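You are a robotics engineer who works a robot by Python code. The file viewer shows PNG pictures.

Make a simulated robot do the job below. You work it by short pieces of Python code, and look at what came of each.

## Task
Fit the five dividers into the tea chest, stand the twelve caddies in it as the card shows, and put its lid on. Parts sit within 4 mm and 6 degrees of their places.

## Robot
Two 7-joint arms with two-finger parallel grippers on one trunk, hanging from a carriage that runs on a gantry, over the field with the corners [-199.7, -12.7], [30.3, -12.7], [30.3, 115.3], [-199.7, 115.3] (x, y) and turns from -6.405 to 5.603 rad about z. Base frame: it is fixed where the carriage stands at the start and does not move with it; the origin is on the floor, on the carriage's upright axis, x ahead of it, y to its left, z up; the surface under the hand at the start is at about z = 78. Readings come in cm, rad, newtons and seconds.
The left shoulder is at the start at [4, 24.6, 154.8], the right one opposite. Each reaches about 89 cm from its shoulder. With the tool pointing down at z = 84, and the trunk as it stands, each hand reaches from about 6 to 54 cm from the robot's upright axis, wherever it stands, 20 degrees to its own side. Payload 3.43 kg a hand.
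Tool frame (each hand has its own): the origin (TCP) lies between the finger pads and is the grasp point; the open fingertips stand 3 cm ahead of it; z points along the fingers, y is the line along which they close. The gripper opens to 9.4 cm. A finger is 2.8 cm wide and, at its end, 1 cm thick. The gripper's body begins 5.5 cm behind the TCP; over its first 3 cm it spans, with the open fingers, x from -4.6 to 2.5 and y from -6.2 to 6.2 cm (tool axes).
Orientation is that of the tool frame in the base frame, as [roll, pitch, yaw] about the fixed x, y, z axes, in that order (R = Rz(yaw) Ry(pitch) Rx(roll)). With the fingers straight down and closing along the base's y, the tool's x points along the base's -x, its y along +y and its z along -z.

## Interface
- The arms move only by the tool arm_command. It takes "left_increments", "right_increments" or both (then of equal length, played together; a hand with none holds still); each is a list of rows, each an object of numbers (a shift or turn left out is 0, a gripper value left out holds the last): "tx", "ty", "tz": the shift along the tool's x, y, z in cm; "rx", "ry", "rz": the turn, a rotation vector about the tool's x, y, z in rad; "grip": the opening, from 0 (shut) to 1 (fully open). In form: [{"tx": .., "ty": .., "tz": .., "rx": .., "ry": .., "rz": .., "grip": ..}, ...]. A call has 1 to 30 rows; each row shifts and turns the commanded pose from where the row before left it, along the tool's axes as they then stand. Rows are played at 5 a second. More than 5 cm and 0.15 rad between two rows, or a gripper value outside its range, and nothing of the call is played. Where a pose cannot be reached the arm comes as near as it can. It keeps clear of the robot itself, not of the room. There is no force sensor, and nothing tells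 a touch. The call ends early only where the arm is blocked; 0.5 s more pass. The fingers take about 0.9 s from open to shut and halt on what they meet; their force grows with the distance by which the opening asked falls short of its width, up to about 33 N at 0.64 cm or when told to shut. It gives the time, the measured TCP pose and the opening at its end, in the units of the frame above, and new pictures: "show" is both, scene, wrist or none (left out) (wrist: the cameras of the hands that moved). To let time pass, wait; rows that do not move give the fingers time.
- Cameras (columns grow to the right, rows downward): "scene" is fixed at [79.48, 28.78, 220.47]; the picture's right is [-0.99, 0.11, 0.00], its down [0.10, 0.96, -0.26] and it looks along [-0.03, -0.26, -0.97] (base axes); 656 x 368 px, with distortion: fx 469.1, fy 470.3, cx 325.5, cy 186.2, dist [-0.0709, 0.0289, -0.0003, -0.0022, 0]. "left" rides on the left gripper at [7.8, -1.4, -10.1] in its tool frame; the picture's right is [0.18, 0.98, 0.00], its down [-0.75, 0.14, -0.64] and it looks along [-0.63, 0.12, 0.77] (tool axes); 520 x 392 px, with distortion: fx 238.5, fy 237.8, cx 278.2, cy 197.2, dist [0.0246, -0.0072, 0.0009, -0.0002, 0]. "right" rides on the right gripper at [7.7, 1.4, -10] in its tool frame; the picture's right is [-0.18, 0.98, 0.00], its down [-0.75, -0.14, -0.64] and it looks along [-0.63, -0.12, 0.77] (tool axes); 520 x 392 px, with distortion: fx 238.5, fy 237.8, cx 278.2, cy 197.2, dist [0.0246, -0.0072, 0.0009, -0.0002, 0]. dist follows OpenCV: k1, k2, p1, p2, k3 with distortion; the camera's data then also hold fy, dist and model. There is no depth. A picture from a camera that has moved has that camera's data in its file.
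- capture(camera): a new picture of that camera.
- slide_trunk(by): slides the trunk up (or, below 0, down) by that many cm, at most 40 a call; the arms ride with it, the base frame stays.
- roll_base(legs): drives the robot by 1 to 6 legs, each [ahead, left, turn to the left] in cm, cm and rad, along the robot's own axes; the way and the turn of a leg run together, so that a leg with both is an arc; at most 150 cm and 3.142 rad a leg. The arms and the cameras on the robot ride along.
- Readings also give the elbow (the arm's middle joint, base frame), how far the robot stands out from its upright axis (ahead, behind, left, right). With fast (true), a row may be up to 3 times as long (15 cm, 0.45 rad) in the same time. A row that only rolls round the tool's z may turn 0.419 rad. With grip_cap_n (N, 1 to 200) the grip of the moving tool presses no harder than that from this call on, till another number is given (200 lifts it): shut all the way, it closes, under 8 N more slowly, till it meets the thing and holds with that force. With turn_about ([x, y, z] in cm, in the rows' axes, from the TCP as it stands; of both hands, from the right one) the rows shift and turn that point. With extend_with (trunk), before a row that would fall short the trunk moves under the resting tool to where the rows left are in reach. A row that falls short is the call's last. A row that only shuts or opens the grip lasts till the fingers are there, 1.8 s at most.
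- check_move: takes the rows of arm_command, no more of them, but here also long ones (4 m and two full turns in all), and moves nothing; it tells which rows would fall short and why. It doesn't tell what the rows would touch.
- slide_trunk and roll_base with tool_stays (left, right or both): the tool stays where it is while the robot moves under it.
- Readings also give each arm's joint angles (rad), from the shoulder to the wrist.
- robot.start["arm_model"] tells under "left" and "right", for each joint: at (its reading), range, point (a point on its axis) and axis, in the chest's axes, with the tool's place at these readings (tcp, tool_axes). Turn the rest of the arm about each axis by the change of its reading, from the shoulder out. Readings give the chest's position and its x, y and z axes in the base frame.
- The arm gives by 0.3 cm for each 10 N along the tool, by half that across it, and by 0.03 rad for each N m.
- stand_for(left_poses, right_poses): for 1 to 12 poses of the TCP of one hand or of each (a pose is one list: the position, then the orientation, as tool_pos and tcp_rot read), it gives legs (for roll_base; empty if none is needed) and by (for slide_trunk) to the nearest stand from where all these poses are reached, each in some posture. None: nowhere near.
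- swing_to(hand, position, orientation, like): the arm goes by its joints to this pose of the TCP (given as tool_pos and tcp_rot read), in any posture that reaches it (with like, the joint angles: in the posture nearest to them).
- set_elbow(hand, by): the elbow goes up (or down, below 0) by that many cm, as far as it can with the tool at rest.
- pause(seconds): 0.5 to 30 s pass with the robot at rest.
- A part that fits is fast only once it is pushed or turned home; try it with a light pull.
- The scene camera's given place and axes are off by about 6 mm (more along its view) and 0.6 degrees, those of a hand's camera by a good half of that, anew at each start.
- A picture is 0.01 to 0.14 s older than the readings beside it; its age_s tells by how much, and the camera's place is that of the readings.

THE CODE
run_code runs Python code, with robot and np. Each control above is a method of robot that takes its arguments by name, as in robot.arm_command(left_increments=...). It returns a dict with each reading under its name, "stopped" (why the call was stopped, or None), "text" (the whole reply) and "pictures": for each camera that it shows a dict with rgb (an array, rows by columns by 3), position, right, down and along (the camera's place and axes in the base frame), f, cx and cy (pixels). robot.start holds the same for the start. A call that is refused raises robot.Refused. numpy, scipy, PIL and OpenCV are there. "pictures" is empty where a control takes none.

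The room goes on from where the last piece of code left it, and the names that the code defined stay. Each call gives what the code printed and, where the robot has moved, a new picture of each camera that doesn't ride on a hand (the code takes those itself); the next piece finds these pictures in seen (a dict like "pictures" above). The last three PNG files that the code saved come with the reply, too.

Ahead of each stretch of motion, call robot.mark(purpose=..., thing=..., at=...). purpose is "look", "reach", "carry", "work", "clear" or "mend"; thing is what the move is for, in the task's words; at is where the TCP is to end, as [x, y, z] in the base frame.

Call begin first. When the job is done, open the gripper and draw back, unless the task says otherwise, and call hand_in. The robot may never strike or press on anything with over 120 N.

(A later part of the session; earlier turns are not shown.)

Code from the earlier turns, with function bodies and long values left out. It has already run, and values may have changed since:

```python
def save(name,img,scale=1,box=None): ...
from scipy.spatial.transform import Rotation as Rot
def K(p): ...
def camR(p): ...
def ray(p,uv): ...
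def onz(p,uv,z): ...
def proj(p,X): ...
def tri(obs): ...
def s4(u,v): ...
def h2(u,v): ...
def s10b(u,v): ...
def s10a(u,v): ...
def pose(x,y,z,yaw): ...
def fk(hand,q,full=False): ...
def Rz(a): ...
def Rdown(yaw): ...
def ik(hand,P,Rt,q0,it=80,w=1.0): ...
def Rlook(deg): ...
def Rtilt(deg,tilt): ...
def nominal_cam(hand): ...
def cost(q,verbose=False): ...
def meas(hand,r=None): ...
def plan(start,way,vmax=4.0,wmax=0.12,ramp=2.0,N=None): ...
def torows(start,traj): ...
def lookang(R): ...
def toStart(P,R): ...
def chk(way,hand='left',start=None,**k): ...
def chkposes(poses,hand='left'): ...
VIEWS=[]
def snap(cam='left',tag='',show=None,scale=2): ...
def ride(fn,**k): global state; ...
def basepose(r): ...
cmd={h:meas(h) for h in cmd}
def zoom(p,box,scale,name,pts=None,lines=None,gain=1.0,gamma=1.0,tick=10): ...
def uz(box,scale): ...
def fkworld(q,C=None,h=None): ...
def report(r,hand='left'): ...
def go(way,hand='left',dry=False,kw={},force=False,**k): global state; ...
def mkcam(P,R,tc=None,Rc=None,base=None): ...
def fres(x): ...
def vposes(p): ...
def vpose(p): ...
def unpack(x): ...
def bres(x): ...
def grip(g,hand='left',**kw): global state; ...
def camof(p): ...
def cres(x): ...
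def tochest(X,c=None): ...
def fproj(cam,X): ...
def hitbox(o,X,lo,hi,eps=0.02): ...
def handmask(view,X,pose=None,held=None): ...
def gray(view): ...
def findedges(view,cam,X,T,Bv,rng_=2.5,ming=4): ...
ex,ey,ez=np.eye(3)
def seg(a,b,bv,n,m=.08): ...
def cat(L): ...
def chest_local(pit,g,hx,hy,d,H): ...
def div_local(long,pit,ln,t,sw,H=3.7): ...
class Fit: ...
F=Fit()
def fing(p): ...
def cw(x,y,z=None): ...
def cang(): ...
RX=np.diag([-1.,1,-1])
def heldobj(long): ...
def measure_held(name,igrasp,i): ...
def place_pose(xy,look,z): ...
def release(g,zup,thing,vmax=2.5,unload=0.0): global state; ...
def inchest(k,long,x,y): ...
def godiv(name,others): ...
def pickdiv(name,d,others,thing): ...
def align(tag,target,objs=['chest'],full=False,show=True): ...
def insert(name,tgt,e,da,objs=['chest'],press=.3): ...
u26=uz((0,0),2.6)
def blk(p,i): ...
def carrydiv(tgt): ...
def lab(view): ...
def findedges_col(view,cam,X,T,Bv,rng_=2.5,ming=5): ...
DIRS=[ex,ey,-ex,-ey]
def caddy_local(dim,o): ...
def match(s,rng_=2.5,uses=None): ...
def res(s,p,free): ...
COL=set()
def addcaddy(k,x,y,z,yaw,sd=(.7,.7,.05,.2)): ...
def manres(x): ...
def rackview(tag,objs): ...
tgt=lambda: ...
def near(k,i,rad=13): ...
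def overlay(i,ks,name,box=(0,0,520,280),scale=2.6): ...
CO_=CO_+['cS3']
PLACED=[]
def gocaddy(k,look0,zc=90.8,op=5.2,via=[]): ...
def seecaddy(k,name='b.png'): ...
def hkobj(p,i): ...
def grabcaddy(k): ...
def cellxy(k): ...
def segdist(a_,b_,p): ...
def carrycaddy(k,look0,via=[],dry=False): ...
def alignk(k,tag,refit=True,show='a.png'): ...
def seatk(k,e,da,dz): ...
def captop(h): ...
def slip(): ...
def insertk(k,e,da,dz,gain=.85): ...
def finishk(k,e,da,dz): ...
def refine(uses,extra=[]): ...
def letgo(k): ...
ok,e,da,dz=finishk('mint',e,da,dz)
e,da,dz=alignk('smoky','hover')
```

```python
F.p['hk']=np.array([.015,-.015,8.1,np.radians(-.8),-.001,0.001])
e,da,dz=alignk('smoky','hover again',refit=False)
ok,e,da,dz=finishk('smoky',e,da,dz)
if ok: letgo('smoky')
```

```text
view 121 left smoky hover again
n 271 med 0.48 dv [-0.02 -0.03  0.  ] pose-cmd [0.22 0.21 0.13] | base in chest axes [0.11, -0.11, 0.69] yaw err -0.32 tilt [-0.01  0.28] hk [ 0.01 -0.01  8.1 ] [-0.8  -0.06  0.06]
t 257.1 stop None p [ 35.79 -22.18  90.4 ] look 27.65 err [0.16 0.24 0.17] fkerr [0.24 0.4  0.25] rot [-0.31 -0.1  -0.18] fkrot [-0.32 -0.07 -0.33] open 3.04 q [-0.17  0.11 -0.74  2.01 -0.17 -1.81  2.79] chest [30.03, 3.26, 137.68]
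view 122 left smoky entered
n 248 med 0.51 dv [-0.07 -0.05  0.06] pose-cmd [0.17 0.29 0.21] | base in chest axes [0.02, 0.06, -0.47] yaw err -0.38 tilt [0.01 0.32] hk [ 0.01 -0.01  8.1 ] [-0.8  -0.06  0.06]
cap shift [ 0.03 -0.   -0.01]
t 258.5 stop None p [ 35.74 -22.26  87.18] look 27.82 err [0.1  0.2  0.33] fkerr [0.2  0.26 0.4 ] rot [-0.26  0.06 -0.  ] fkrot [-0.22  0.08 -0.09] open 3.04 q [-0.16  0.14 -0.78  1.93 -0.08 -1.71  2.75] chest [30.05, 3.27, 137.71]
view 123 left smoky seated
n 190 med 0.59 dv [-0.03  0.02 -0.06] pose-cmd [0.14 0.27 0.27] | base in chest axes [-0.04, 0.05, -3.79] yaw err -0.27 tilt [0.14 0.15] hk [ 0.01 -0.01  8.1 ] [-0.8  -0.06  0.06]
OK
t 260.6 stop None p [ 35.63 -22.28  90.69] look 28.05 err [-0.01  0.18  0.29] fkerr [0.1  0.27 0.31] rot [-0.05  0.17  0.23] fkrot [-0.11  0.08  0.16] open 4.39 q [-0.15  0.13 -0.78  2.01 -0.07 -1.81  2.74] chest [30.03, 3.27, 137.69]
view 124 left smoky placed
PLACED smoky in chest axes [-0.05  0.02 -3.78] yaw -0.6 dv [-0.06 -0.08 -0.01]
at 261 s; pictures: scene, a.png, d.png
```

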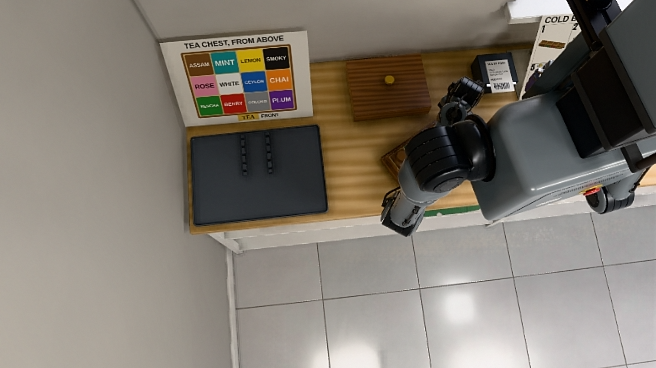

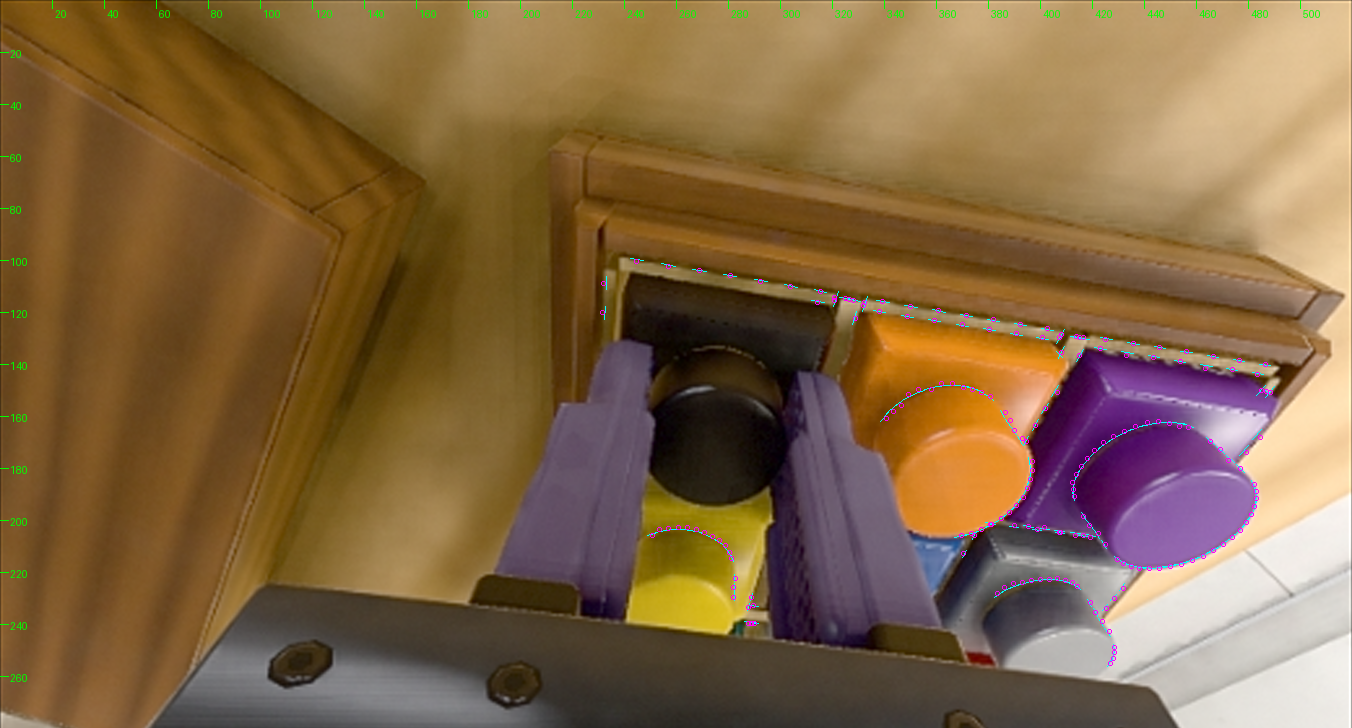

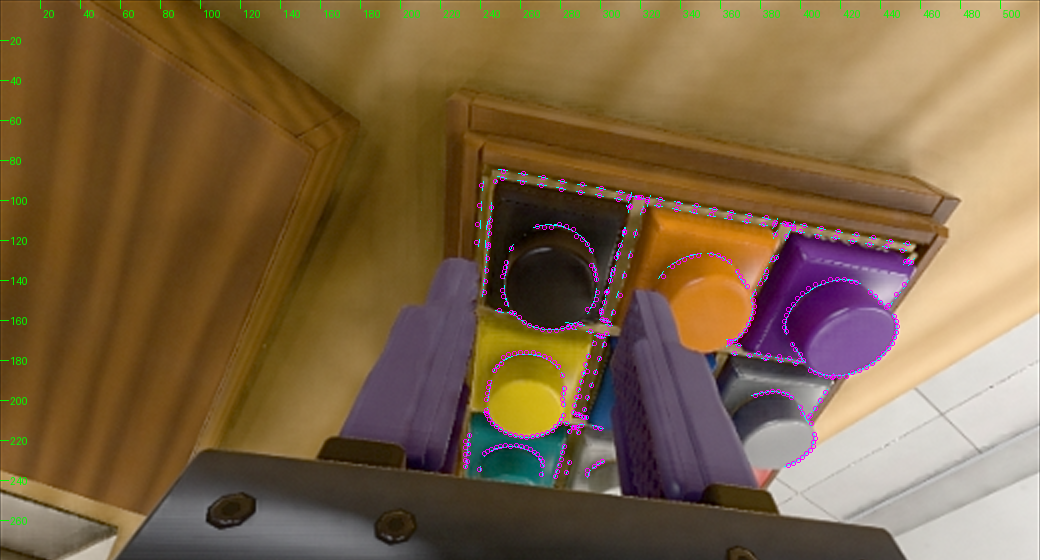

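```python
for k in PLACED: F.prior[k]=(np.r_[F.p[k][:3],F.p['chest'][3]],np.array([.15,.15,.4,.02]))
old10=[k for k in PLACED if k not in('mint','smoky')]
refine([(109,CO_+old10),(110,CO_+old10),(117,CO_+old10+['mint']),(124,CO_+PLACED),(123,CO_+old10+['mint']),(102,CO_+[k for k in old10 if k!='sencha'])])
C_=lambda i:F.cam(F.p,i)
print('top near',*tri([(C_(120),u26(425,176)),(C_(123),u26(340,235)),(C_(80),u26(201,140)),(C_(66),u26(145,460))]))
print('bot near',*tri([(C_(120),u26(480,148)),(C_(123),u26(425,184)),(C_(80),u26(297,113)),(C_(66),u26(237,386))]))
Xf=tri([(C_(80),u26(103,641)),(C_(86),u26(170,567)),(C_(113),u26(122,460))]);print('top far',*Xf)
print('bot far',*tri([(C_(80),u26(182,567)),(C_(86),u26(250,488)),(C_(113),u26(222,383)),(C_(66),u26(718,630))]))
print('back',onz(C_(66),u26(92,710),Xf[0][2]))
print('knob',*tri([(VIEWS[2],h2(424,138)),(VIEWS[3],h2(648,402)),(VIEWS[4],(390,79))]))
zoom(VIEWS[2],(180,40,250,100),12,'a.png');zoom(VIEWS[3],(300,180,350,220),16,'b.png')
```

```text
med 0.4 {'cL1': [0.0, 2.738, 0.093, -0.005], 'cL2': [-0.002, -2.749, 0.109, 0.0], 'cS1': [-5.491, -0.004, 0.105, -0.006], 'cS2': [-0.018, 0.017, 0.12, 0.001], 'cS3': [5.461, 0.0, 0.115, -0.006], 'chest': [40.421, -13.472, 82.922, 0.503]}
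  assam [ 0.06 -0.05 -3.78] -0.5;  berry [-0.07 -0.06 -3.75] -1.1;  ceylon [-0.01  0.   -3.75] -0.8;  chai [-0.02  0.11 -3.74] -1.2;  lemon [-0.11 -0.09 -3.75] -0.3;  mint [ 0.09 -0.11 -3.72] -0.0;  oolong [ 0.07 -0.02 -3.74] -0.3;  plum [ 0.12  0.07 -3.79] -0.4;  rose [-0.06  0.05 -3.71] -0.4;  sencha [-0.1   0.03 -3.73] -0.5;  smoky [ 0.02  0.05 -3.97] -0.4;  white [-0.03 -0.04 -3.74] -0.3;
top near [ 37.75 -30.56  83.15] [0.08, 0.05, 0.16, 0.21]
bot near [ 37.92 -30.56  78.04] [0.02, 0.04, 0.05, 0.01]
top far [ 63.14 -30.02  82.84] [0.07, 0.08, 0.02]
bot far [ 62.29 -29.7   78.4 ] [0.06, 0.21, 0.37, 0.59]
back [ 38.27 -50.62  82.84]
knob [ 51.25 -40.37  85.27] [0.23, 0.05, 0.2]
at 261 s; pictures: a.png, b.png
```

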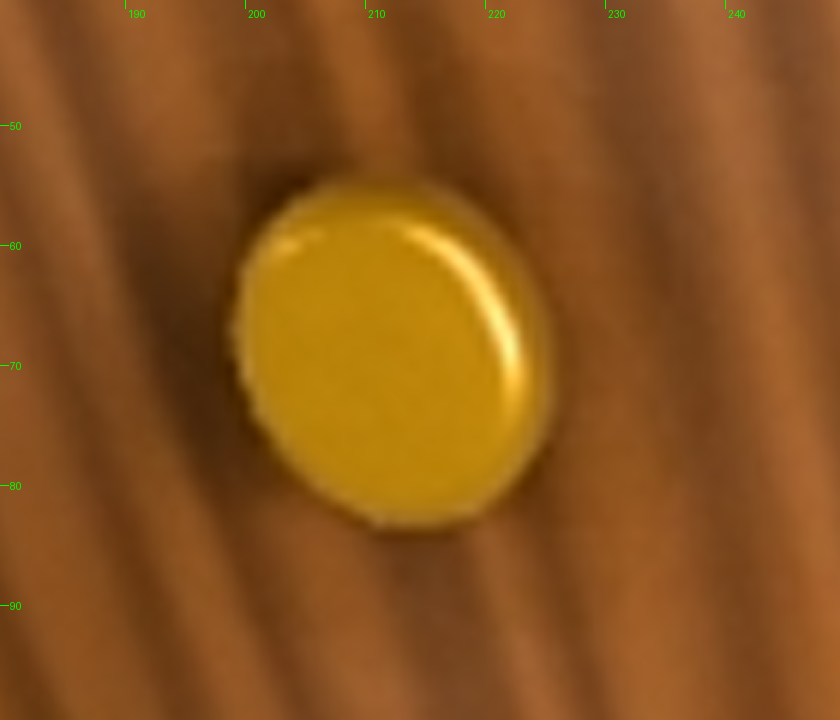

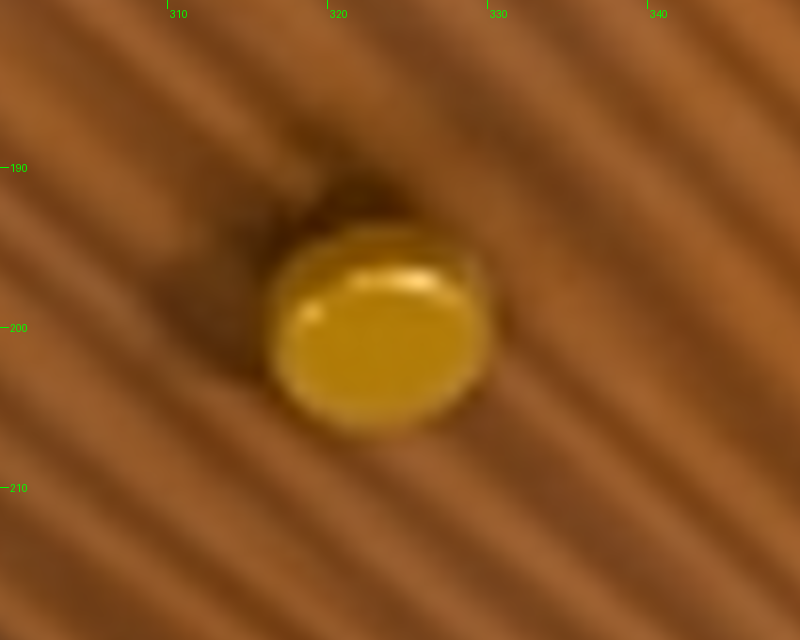

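```python
def box_local(ax,ay,H,o,n=14):
    L=[];hs=[ax,ay,ax,ay];fs=[DIRS[k]@o>hs[k] for k in range(4)]
    for k in range(4):
        nn=DIRS[k]*hs[k];t=DIRS[(k+1)%4]*hs[(k+1)%4];u=DIRS[k]
        L.append(seg(nn-t,nn+t,(ez-u)*(u@o>hs[k]+1.5),n,.04));L.append(seg(nn-t+ez*H,nn+t+ez*H,(-ez-u)*(u@o<hs[k]-.5),3*n,.03))
        L.append(seg(nn+t,nn+t+ez*H,-(u+DIRS[(k+1)%4])*(fs[k]!=fs[(k+1)%4]),5,.15))
    return cat(L),[((-ax+.05,-ay+.05,0),(ax-.05,ay-.05,H-.05))]
F.add('ldim',[12.6,9.9,4.95],[.3,.3,.2]);F.add('lid',[50.6,-40.2,78.05,np.radians(1.2)],[.5,.5,.06,.03]);COL.add('lid')
def lidobj(p,i):
    R=Rz(p['lid'][3]);c=p['lid'][:3];return (*box_local(*p['ldim'],(F.cam(p,i)['position']-c)@R),c,R)
F.objs['lid']=lidobj
LV=[66,70,80,83,86,90,113,117,120,123,124,10,15]
for i in(15,): F.pose(F.p,i)
F.solve(['lid','ldim'],uses=[(i,['lid']) for i in LV if i not in(10,15)],rngs=(6,3,2));print(np.degrees(F.p['lid'][3]))
F.show(124,'a.png',(0,0,260,280),4);F.show(70,'b.png',(0,130,300,392),3.6)
Rc=Rz(F.p['chest'][3]);inC=lambda X:Rc.T@(X-F.p['chest'][:3])
for n,ob in dict(ledgeBR=[(120,590,113),(123,550,150),(80,378,75),(82,283,96)],ledgeFR=[(120,1242,237),(123,1344,295),(80,1063,202),(93,385,73),(95,283,92)],ledgeFL=[(93,1231,247),(95,1336,296),(99,1062,205),(101,1147,253),(105,883,171)],
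  rimFR=[(120,1226,277),(123,1331,348),(80,1047,235),(82,1109,302)],rimBR=[(120,612,160),(123,579,213),(80,394,122),(82,301,158)]).items():
    X,e_=tri([(C_(i),u26(u,v)) for i,u,v in ob]);print(n,inC(X),e_)
zoom(VIEWS[123],(200,40,290,125),12,'c.png',gamma=.8)
```

```text
n 211 med|r| 0.48
  lid [50.5869, -40.1518, 77.9344, 0.0271] sd [0.022, 0.259, 0.028, 0.001]
  ldim [12.4945, 9.9228, 5.2759] sd [0.03, 0.259, 0.04]
1.553168120154743
ledgeBR [-12.43  -9.8   -1.87] [0.03, 0.02, 0.04, 0.02]
ledgeFR [-12.48   9.76  -1.62] [0.03, 0.03, 0.03, 0.04, 0.04]
ledgeFL [12.5   9.73 -1.65] [0.01, 0.04, 0.03, 0.01, 0.0]
rimFR [-11.75   8.9   -0.13] [0.09, 0.13, 0.14, 0.11]
rimBR [-11.69  -8.93  -0.37] [0.06, 0.05, 0.01, 0.0]
at 261 s; pictures: a.png, b.png, c.png
```

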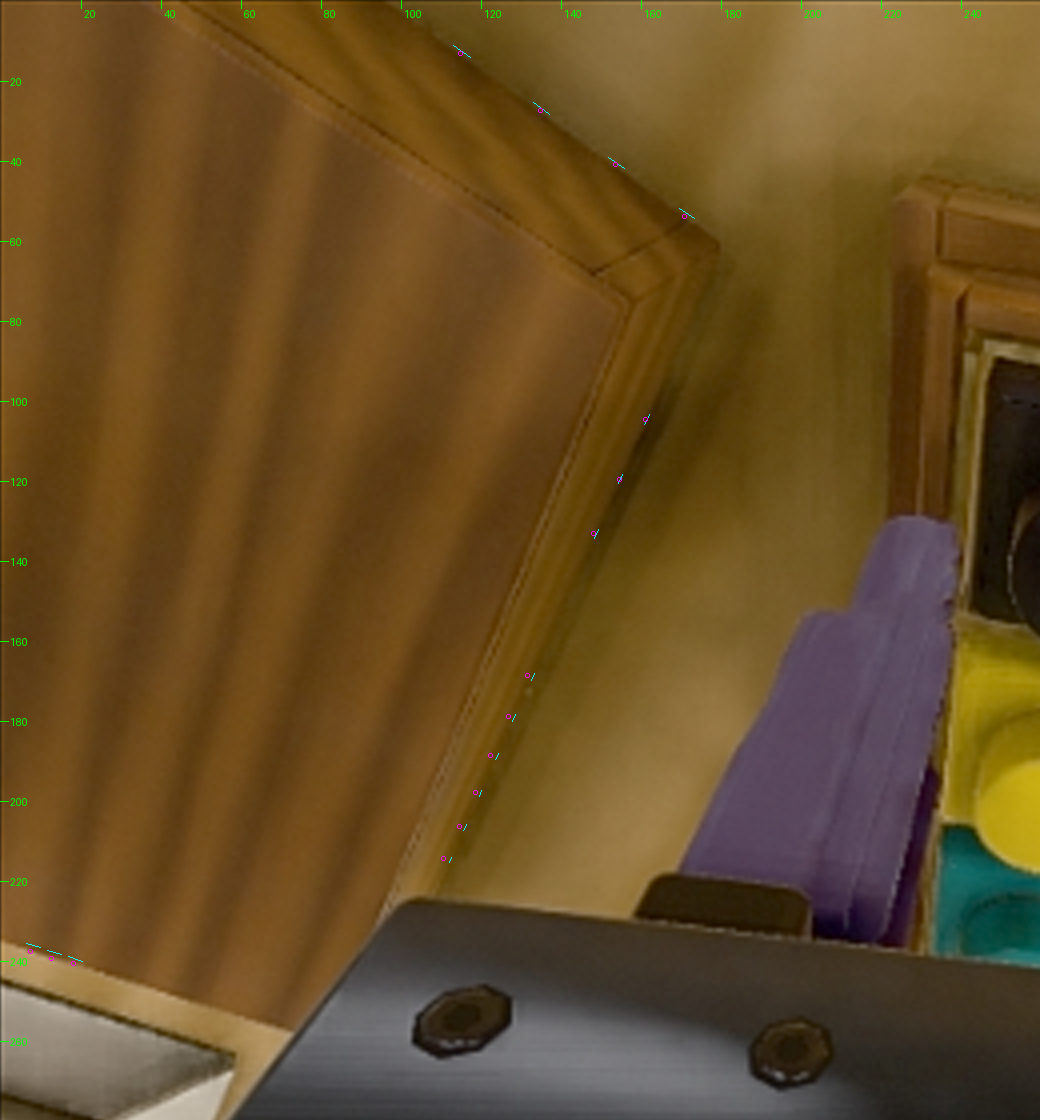

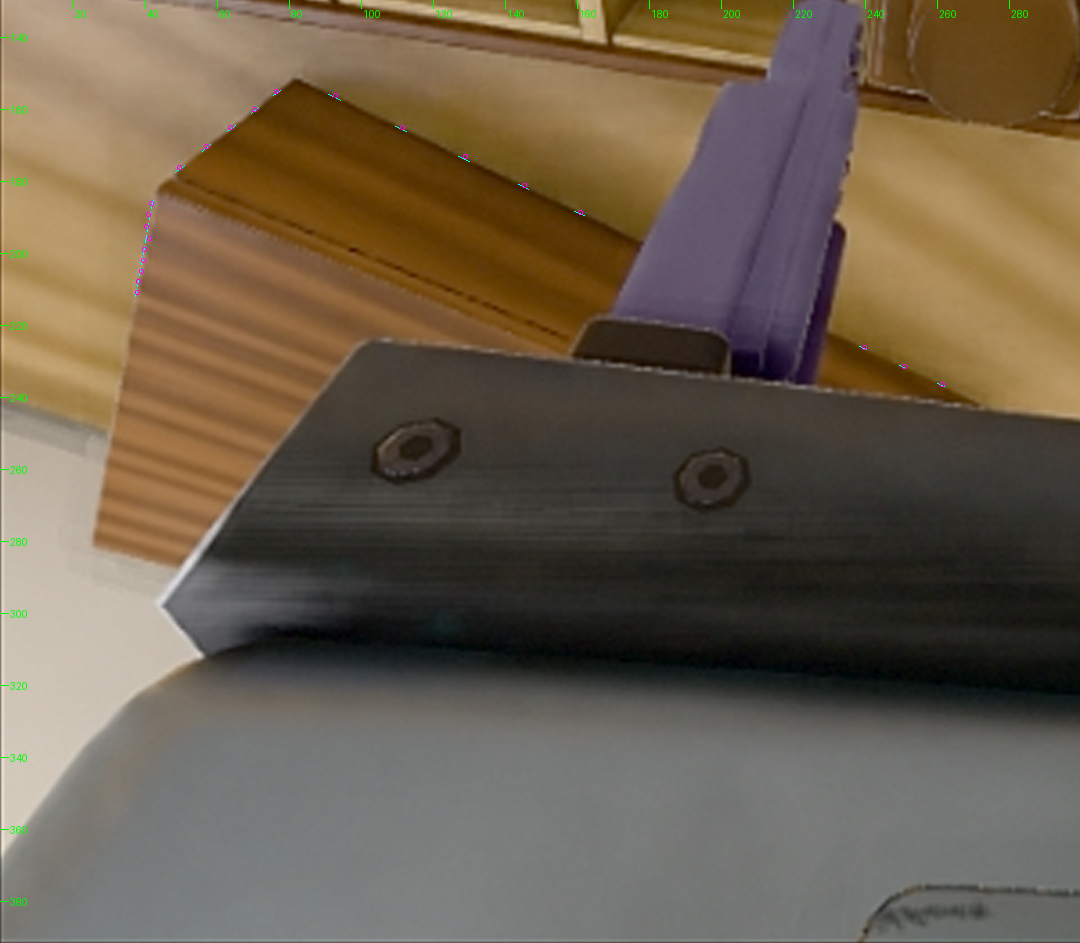

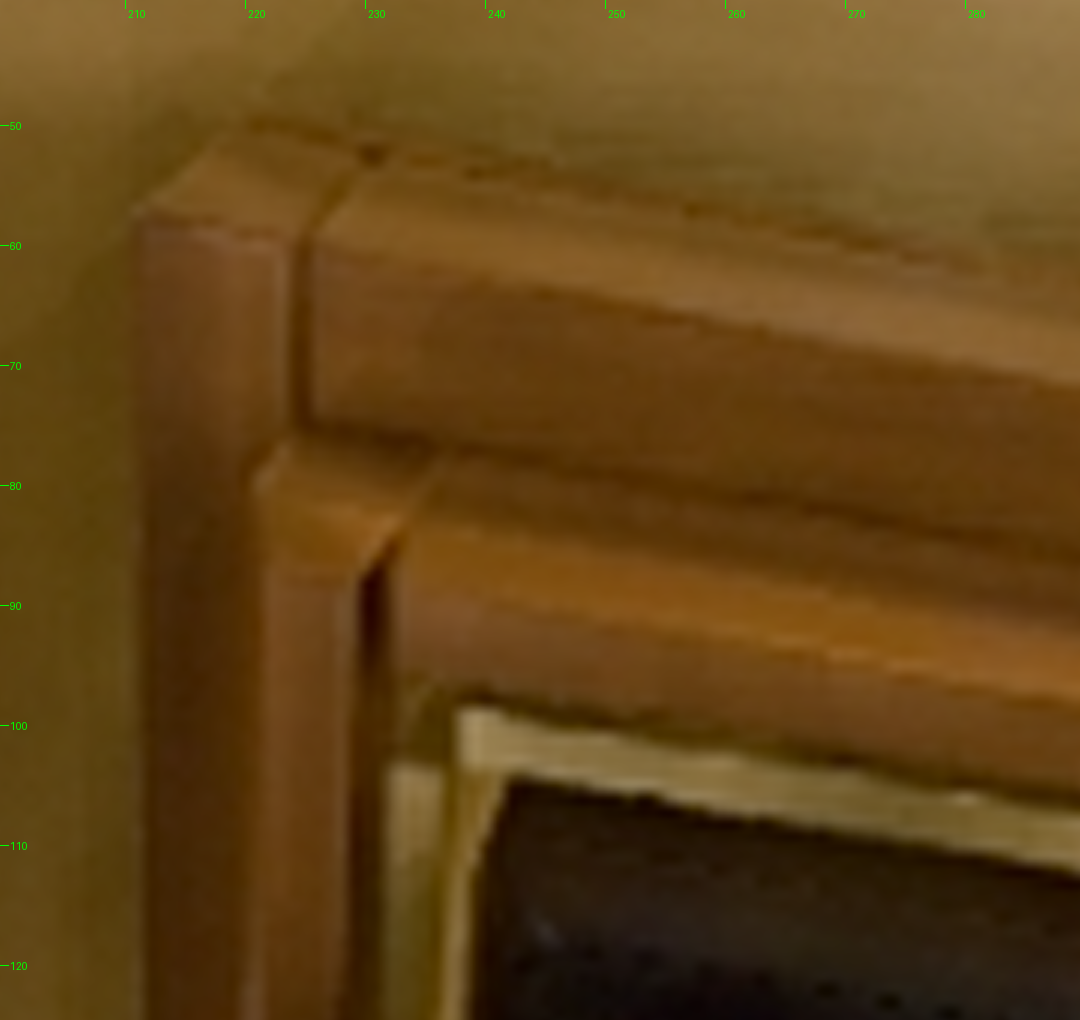

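```python
F.p['ldim'][1]=9.76;F.p['lid'][1]+=.163;F.prior['ldim']=(np.array([12.49,9.76,5.25]),np.array([.03,.05,.1]))
L0_=F.p['lid'].copy();ly=np.degrees(L0_[3])
robot.mark(purpose='reach',thing='lid',at=[L0_[0],L0_[1],86.7])
go([dict(p=(L0_[0]-.1,L0_[1]-.15,90.4),R=Rlook(ly),g=5.0,r=1),dict(p=(L0_[0]-.1,L0_[1]-.15,89.6),v=1.5)],vmax=4)
v=snap('left','above lid','a.png');i=len(VIEWS)-1;F.pose(F.p,i);ILID=i
zoom(v,(230,100,330,200),10,'b.png',gamma=.8)
```

```text
t 262.8 stop None p [ 50.74 -40.18  89.79] look 1.70 err [ 0.25 -0.04  0.19] fkerr [0.25 0.05 0.21] rot [-0.04  0.06  0.14] fkrot [ 0.07 -0.01  0.06] open 4.95 q [ 0.14 -0.07 -0.2   1.62 -0.22 -1.77  1.85] chest [30.02, 3.27, 137.69]
view 125 left above lid
at 263 s; pictures: scene, a.png, b.png
```

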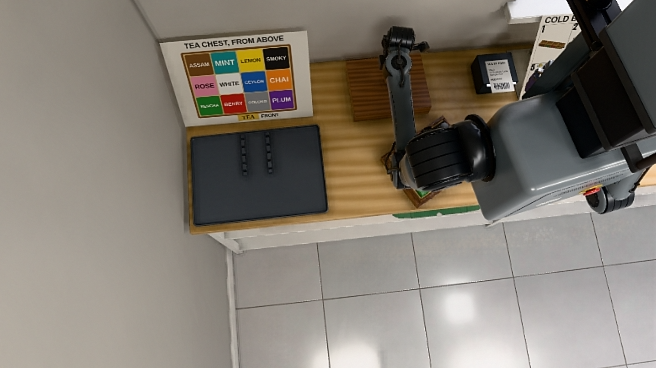

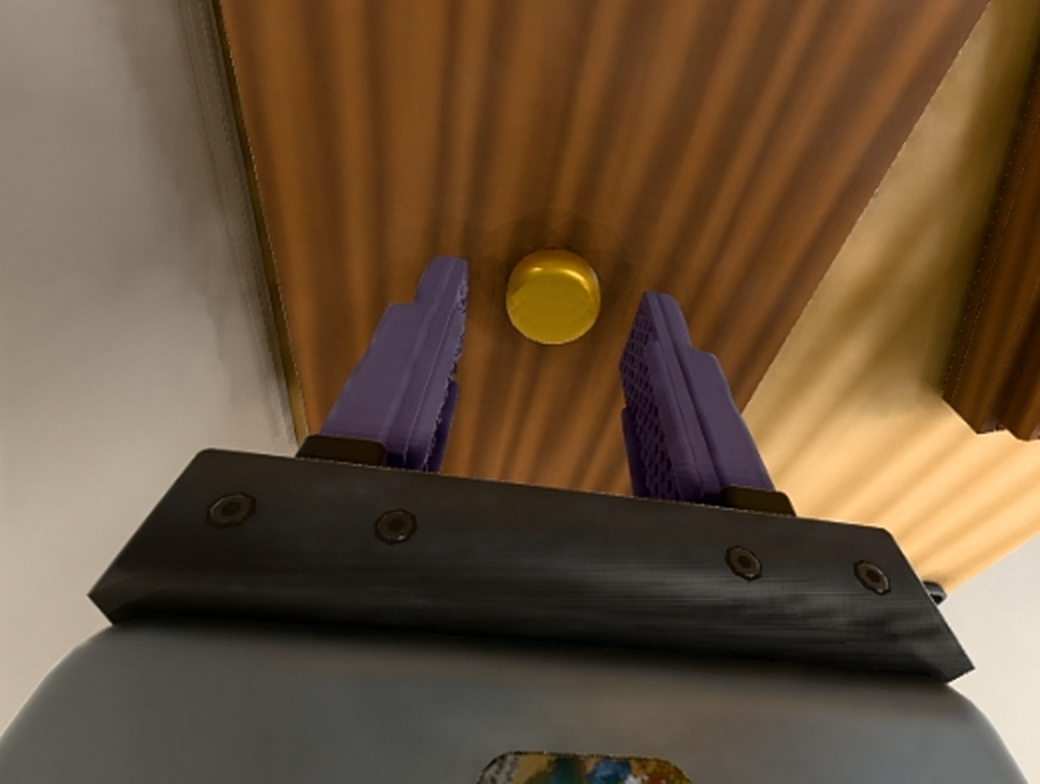

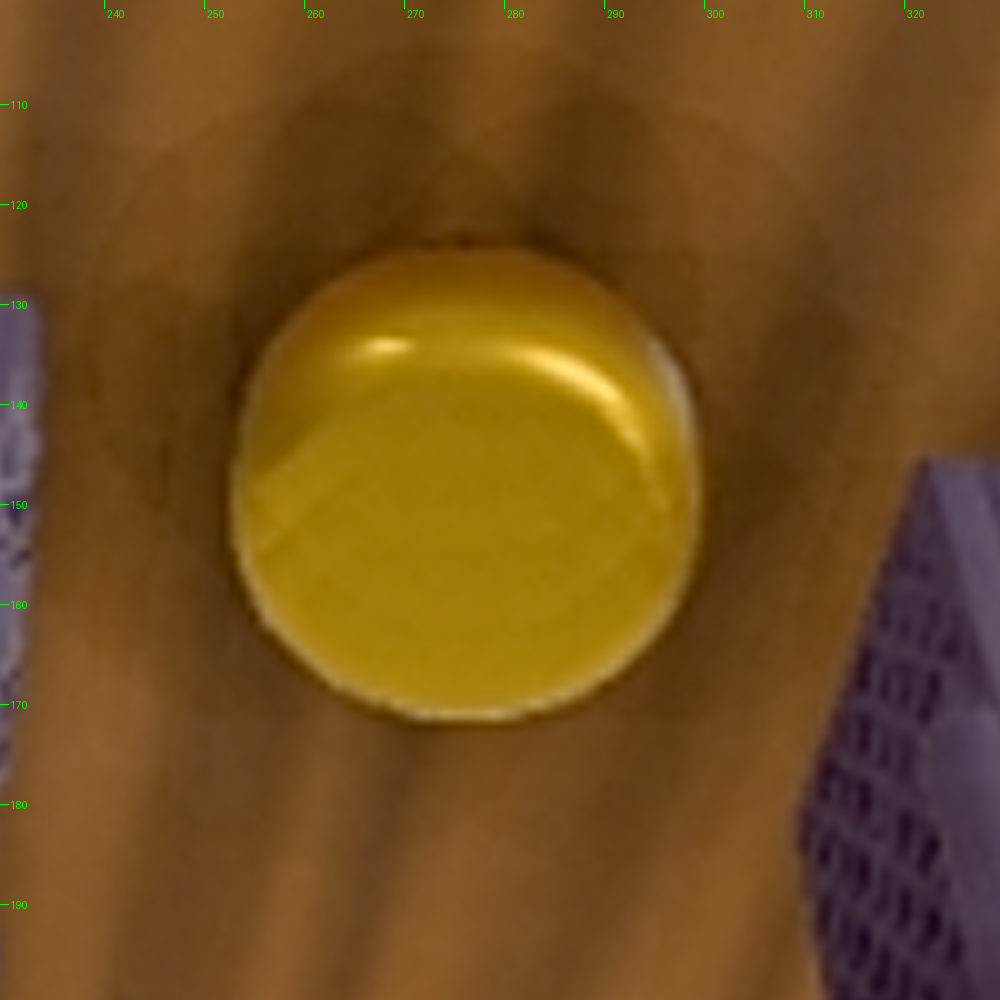

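```python
def knob_local(kn,H,o):
    Rk,rho,zk,ht=kn;th_=np.linspace(0,2*np.pi,48,endpoint=False);N=np.c_[np.cos(th_),np.sin(th_),0*th_]
    C=N*(Rk-rho)+ez*(H+zk);V=o-C;vr=(V*N).sum(1);ph=np.arctan2(-vr,V[:,2]);nn=N*np.cos(ph)[:,None]+np.outer(np.sin(ph),ez)
    X=C+rho*nn+np.outer(np.tanh(ph*30)*ht,ez)
    return X,np.c_[-N[:,1],N[:,0],0*th_],-nn*(np.abs(ph)>.06)[:,None]
def lid_local(p,o):
    (X,T,Bv),boxes=box_local(*p['ldim'],o);return cat([(X,T,Bv),knob_local(p['knob'],p['ldim'][2],o)]),boxes
def lidobj(p,i):
    R=Rz(p['lid'][3]);c=p['lid'][:3];return (*lid_local(p,(F.cam(p,i)['position']-c)@R),c,R)
F.objs['lid']=lidobj
cam=F.cam(F.p,ILID)
for z in(84.5,85,85.5,86): print(z,onz(cam,(276.3,148),z),np.linalg.norm(onz(cam,(252.8,149),z)-onz(cam,(299.8,147),z)))
F.add('knob',[1.55,.3,2.0,.15],[.3,.1,.7,.15])
F.prior['lid']=(F.p['lid'].copy(),np.array([.1,.2,.05,.01]))
F.solve(['knob'],uses=[(ILID,['lid'])],rngs=(8,5,3))
F.solve(['lid','ldim','knob','v%d'%ILID],uses=[(j,['lid']) for j in LV[:-2]+[ILID]],rngs=(4,2));print(np.degrees(F.p['lid'][3]))
F.show(ILID,'a.png',(80,0,520,240),3)
```

```text
84.5 [ 51.16 -39.91  84.5 ] 3.278634167892189
85 [ 50.9  -39.96  85.  ] 3.1689542959538284
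85.5 [ 50.63 -40.02  85.5 ] 3.0592744240154612
86 [ 50.37 -40.07  86.  ] 2.949594552077103
n 93 med|r| 0.7
  knob [1.5109, 0.3137, 2.4871, 0.2553] sd [0.024, 0.099, 0.024, 0.065]
n 314 med|r| 0.36
  lid [50.5813, -40.0369, 77.9289, 0.0269] sd [0.016, 0.028, 0.024, 0.001]
  ldim [12.4906, 9.8091, 5.2889] sd [0.02, 0.026, 0.031]
  knob [1.4903, 0.3159, 2.5233, 0.2875] sd [0.019, 0.099, 0.103, 0.053]
  v125 [0.0233, 0.0045, -0.0113, 0.0008, 0.0002, 0.0008] sd 
1.5440574009760553
at 263 s; pictures: a.png
```

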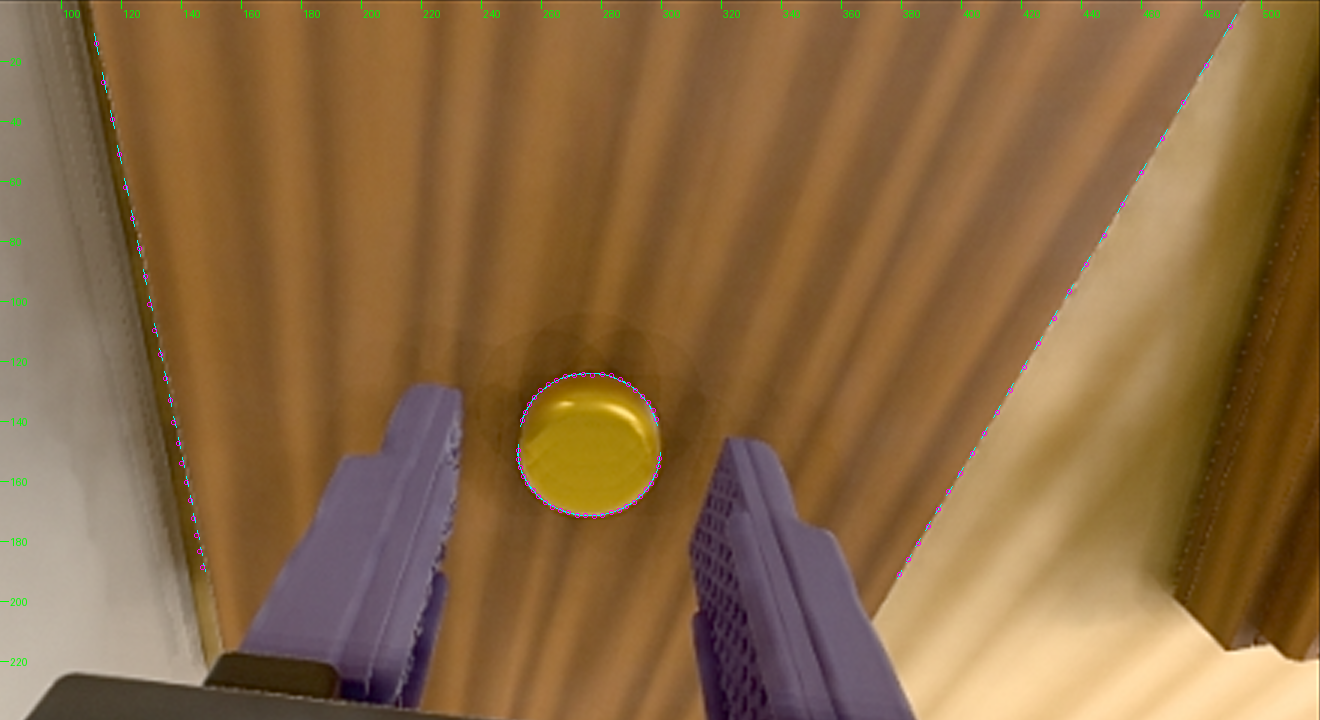

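```python
L0_=F.p['lid'].copy();ly=np.degrees(L0_[3]);cc=F.p['chest'][:2]
ck=chkposes([((L0_[0],L0_[1],87.2),Rlook(ly)),((L0_[0],L0_[1],96),Rlook(ly))]+[((L0_[0]+(cc[0]-L0_[0])*f,L0_[1]+(cc[1]-L0_[1])*f,96),Rlook(ly+(cang()-ly)*max(0,f-.2)/.8)) for f in np.linspace(.1,1,10)]+[((cc[0],cc[1],90.3),Rlook(cang()))]);print(ck)
assert ck is None
d=F.pose(F.p,ILID)[0]-cmd['left'][0];print(d)
P=np.r_[L0_[:2]-.85*d[:2],87.1]
go([dict(p=P+[0,0,1.5],R=Rlook(ly),r=.5),dict(p=P)],vmax=1.3,ramp=1.2);r=grip(0)
v=snap('left','lid gripped');IG=len(VIEWS)-1;Pv,Rv=F.pose(F.p,IG);h=Rv.T@(L0_[:3]-Pv);print(h)
COL.add('hl')
def hlobj(p,i):
    P,R=F.pose(p,i);h=p['hl'];Ro=R@Rot.from_rotvec([h[4],h[5],0]).as_matrix()@Rot.from_rotvec([0,0,h[3]]).as_matrix()@RX
    kn=np.array([0,0,p['ldim'][2]+p['knob'][2]]);c=P+R@h[:3]-Ro@kn
    return (*lid_local(p,(F.cam(p,i)['position']-c)@Ro),c,Ro)
F.objs['hl']=hlobj
F.add('hl',[h[0],0,h[2]-F.p['ldim'][2]-F.p['knob'][2],0,0,0],[.2,.1,.06,.02,.02,.02])
F.solve(['hl'],uses=[(IG,['hl'])],rngs=(6,3,2));print(np.degrees(F.p['hl'][3:]));F.show(IG,'a.png',(0,0,520,280),2.6)
print('lid by hand',F.world(F.p,'hl',IG)[4],'before',L0_[:3])
```

```text
None
[0.23 0.04 0.14]
t 264.1 stop None p [ 50.58 -40.09  87.3 ] look 1.81 err [ 0.2  -0.02  0.2 ] fkerr [0.2  0.11 0.24] rot [-0.04  0.06  0.27] fkrot [-0.03  0.05  0.19] open 4.95 q [ 0.13 -0.06 -0.21  1.56 -0.21 -1.7   1.85] chest [30.03, 3.26, 137.69]
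t 264.8 stop None p [ 50.59 -40.12  87.31] look 1.81 err [ 0.21 -0.05  0.21] fkerr [0.2  0.11 0.24] rot [-0.04  0.06  0.27] fkrot [-0.03  0.05  0.13] open 2.9 q [ 0.13 -0.06 -0.21  1.56 -0.21 -1.7   1.85] chest [30.03, 3.26, 137.69]
view 126 left lid gripped
[ 0.03 -0.    9.4 ]
n 82 med|r| 0.4
  hl [0.0698, -0.0115, 1.5482, 0.0082, -0.0025, -0.0054] sd [0.011, 0.016, 0.01, 0.002, 0.002, 0.003]
[ 0.47 -0.14 -0.31]
lid by hand [ 50.58 -40.03  77.97] before [ 50.58 -40.04  77.93]
at 265 s; pictures: scene, a.png
```

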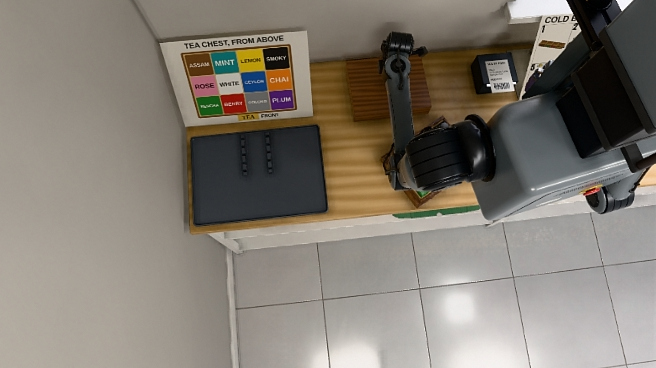

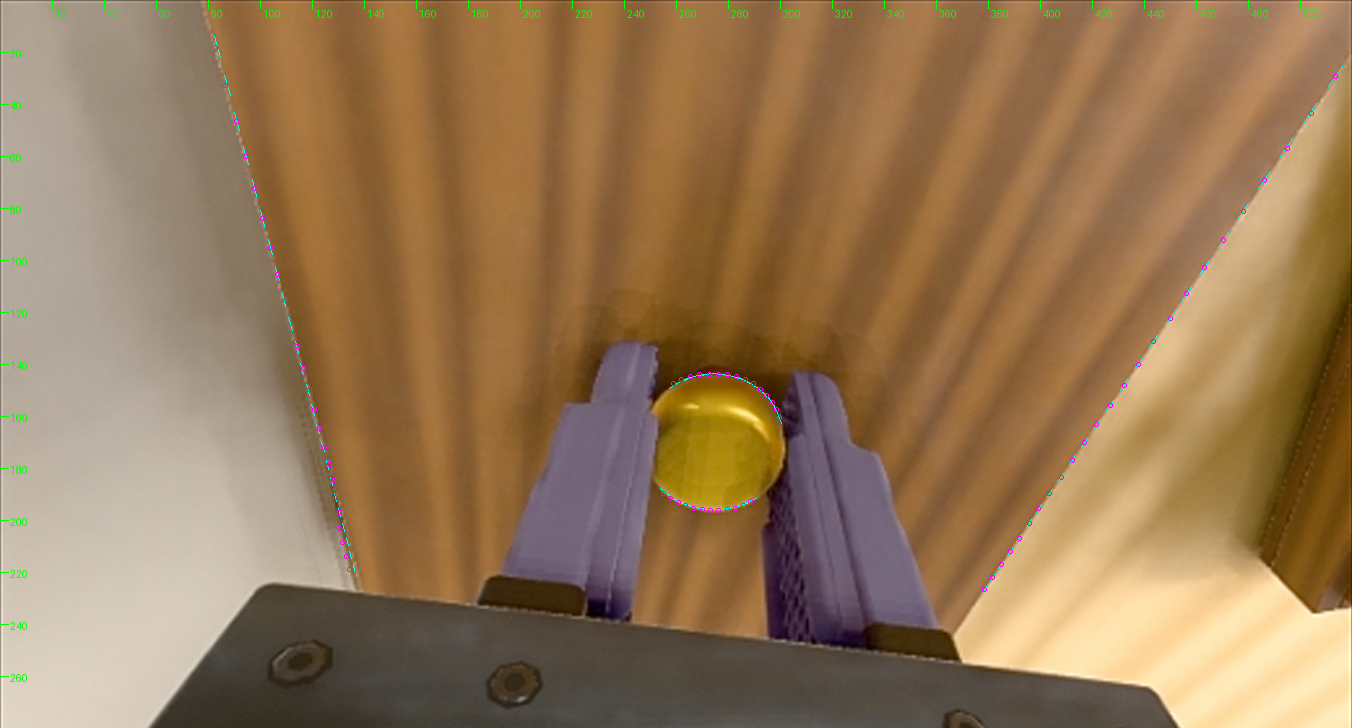

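```python
def seelid(tag):
    v=snap('left','lid '+tag);i=len(VIEWS)-1;Pv,Rv=F.pose(F.p,i);F.prior['hl']=(F.p['hl'].copy(),np.array([.2,.1,.1,.02,.02,.02]))
    F.solve(['hl'],uses=[(i,['hl'])],rngs=(6,3,2),verbose=False);F.show(i,'a.png',(0,0,520,280),2.6)
    c,Ro=F.world(F.p,'hl',i)[4:];Rc=Rz(F.p['chest'][3]);e=Rc.T@(c-F.p['chest'][:3]);da=np.degrees(np.arctan2(Ro[1,0],Ro[0,0]))-cang()
    print('hl',F.p['hl'][:3],np.degrees(F.p['hl'][3:]),'n',len(F.M[0][2]),'med',np.median(np.abs(F.res(F.p,[]))).round(2),'pose-cmd',Pv-cmd['left'][0],'| base in chest axes',e,'yaw err %.2f'%da,'tilt in chest axes',np.degrees((Rc.T@Ro)[:2,2]))
    return Rc@np.r_[e[:2],0],da,e[2]
# offset of the readings against the chest fit, from the last views at this stand
DV=np.array([F.p['v%d'%j] for j in(113,114,115,116,117,120,122,123,124)]);print(DV.mean(0)*[1,1,1,57,57,57],DV.std(0)*[1,1,1,57,57,57])
robot.mark(purpose='carry',thing='lid',at=[cc[0],cc[1],90.6])
h0=F.p['hl'].copy();P0=cmd['left'][0]
go([dict(p=P0+[0,0,1],v=1,r=0),dict(p=np.r_[P0[:2]+[0,.3],96.0])],vmax=2.5,ramp=1.5)
e,da,dz=seelid('lifted')
```

```text
[-0.04 -0.02 -0.01  0.05  0.04  0.01] [0.05 0.03 0.04 0.04 0.06 0.07]
t 266.4 stop None p [ 50.61 -39.69  96.3 ] look 1.81 err [0.23 0.08 0.3 ] fkerr [0.37 0.17 0.28] rot [-0.04  0.06  0.27] fkrot [ 0.03 -0.01  0.14] open 2.9 q [ 0.15 -0.12 -0.17  1.77 -0.24 -1.95  1.83] chest [30.03, 3.27, 137.75]
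view 127 left lid lifted
hl [ 0.07 -0.02  1.54] [ 0.4  -0.29  0.13] n 78 med 0.3 pose-cmd [0.27 0.14 0.26] | base in chest axes [ -3.7  -27.79   3.99] yaw err -27.47 tilt in chest axes [ 0.01 -0.36]
at 266 s; pictures: scene, a.png
```

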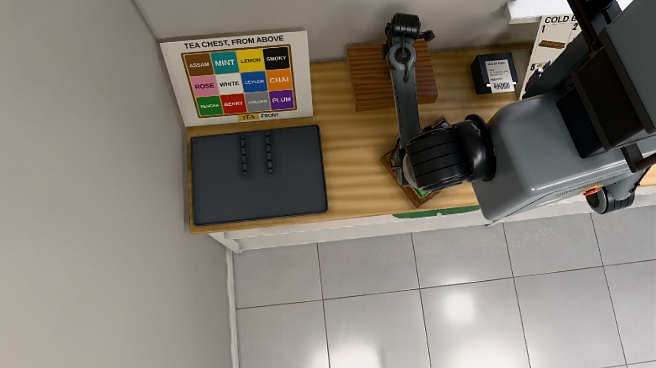

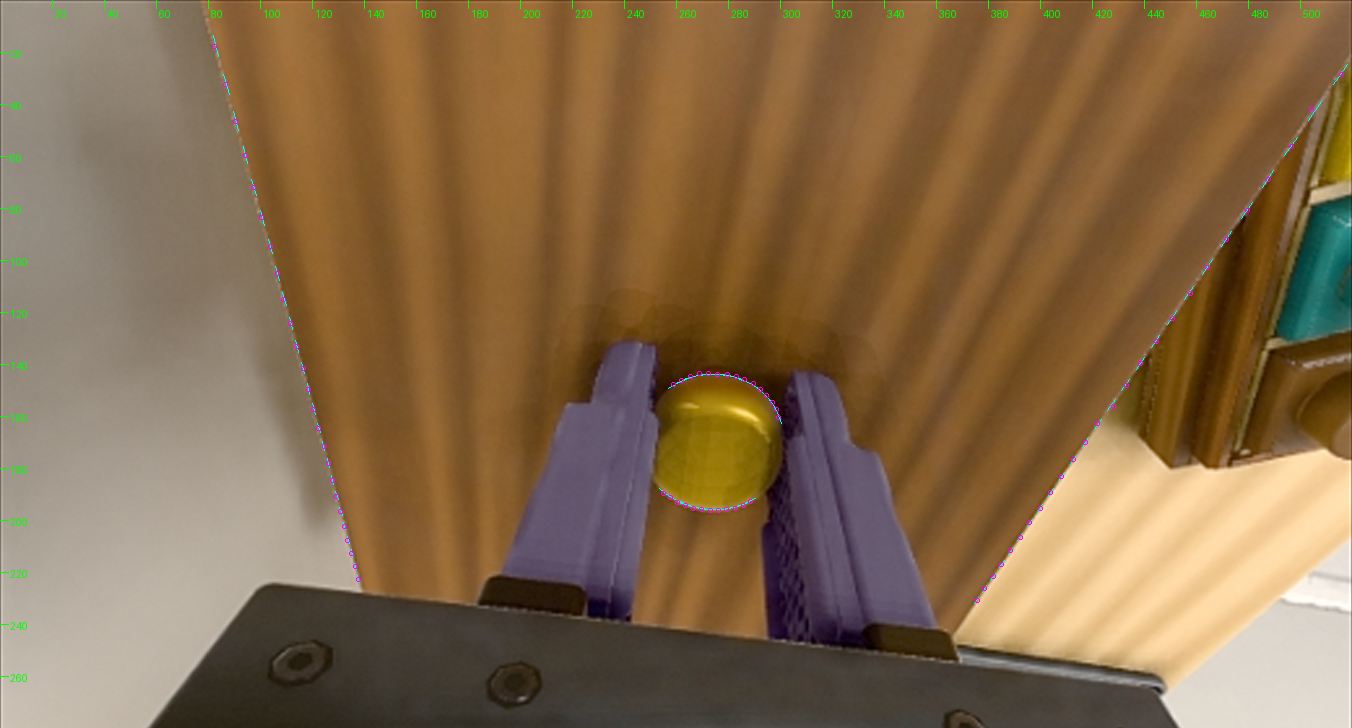

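```python
def seelid(tag):
    v=snap('left','lid '+tag);i=len(VIEWS)-1;F.pose(F.p,i);F.p['v%d'%i]=DV.mean(0).copy();Pv,Rv=F.pose(F.p,i);F.prior['hl']=(F.p['hl'].copy(),np.array([.2,.1,.1,.02,.02,.02]))
    F.solve(['hl'],uses=[(i,['hl'])],rngs=(5,3,2),verbose=False);F.show(i,'a.png',(0,0,520,300),2.6)
    c,Ro=F.world(F.p,'hl',i)[4:];Rc=Rz(F.p['chest'][3]);e=Rc.T@(c-F.p['chest'][:3]);da=np.degrees(np.arctan2(Ro[1,0],Ro[0,0]))-cang()
    print('hl',F.p['hl'][:3],np.degrees(F.p['hl'][3:]),'n',len(F.M[0][2]),'med',np.median(np.abs(F.res(F.p,[]))).round(2),'pose-cmd',Pv-cmd['left'][0],'| base in chest axes',e,'yaw err %.2f'%da,'tilt in chest axes',np.degrees((Rc.T@Ro)[:2,2]))
    for n,(P_,R_) in zip(('cam','meas','fk'),vposes(v)): print('   ',n,P_-Pv,'%.2f'%lookang(R_),end='')
    print();return Rc@np.r_[e[:2],0],da,e[2]
h=F.p['hl'];Rh=Rot.from_rotvec([h[4]*.7,0,0]).as_matrix()@Rot.from_rotvec([0,0,h[3]]).as_matrix()
boff=h[:3]+Rh@np.array([0,0,F.p['ldim'][2]+F.p['knob'][2]]);R=Rlook(cang())@Rot.from_rotvec([0,0,-h[3]]).as_matrix()
P=F.p['chest'][:3]+[0,0,.85]-R@boff-np.array([.1,.25,.18]);P0=cmd['left'][0];print(P,boff)
robot.mark(purpose='carry',thing='lid',at=[P[0],P[1],90.6])
go([dict(p=P0+(np.r_[P[:2],96]-P0)*.2,R=cmd['left'][1],r=0),dict(p=np.r_[P[:2],96.0],R=R,r=.7),dict(p=P,v=1.2)],vmax=3,wmax=.08,ramp=2.5)
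e,da,dz=seelid('hover')
```

```text
[ 40.39 -13.69  92.94] [0.07 0.01 9.35]
t 269.6 stop None p [ 40.56 -13.66  93.13] look 29.03 err [0.17 0.03 0.19] fkerr [0.27 0.18 0.2 ] rot [-0.08  0.22 -0.16] fkrot [-0.28  0.26 -0.16] open 2.9 q [-0.41  0.29 -0.69  2.31 -0.21 -1.81  2.85] chest [30.03, 3.26, 137.74]
view 128 left lid hover
hl [ 0.09 -0.04  1.54] [ 0.32 -0.34 -0.06] n 79 med 0.18 pose-cmd [0.15 0.1  0.17] | base in chest axes [-0.08 -0.15  0.84] yaw err -0.12 tilt in chest axes [ 0.25 -0.36]
    cam [-0.03  0.05 -0.01] 28.87    meas [ 0.02 -0.07  0.02] 29.03    fk [0.12 0.07 0.03] 29.03
at 270 s; pictures: scene, a.png
```

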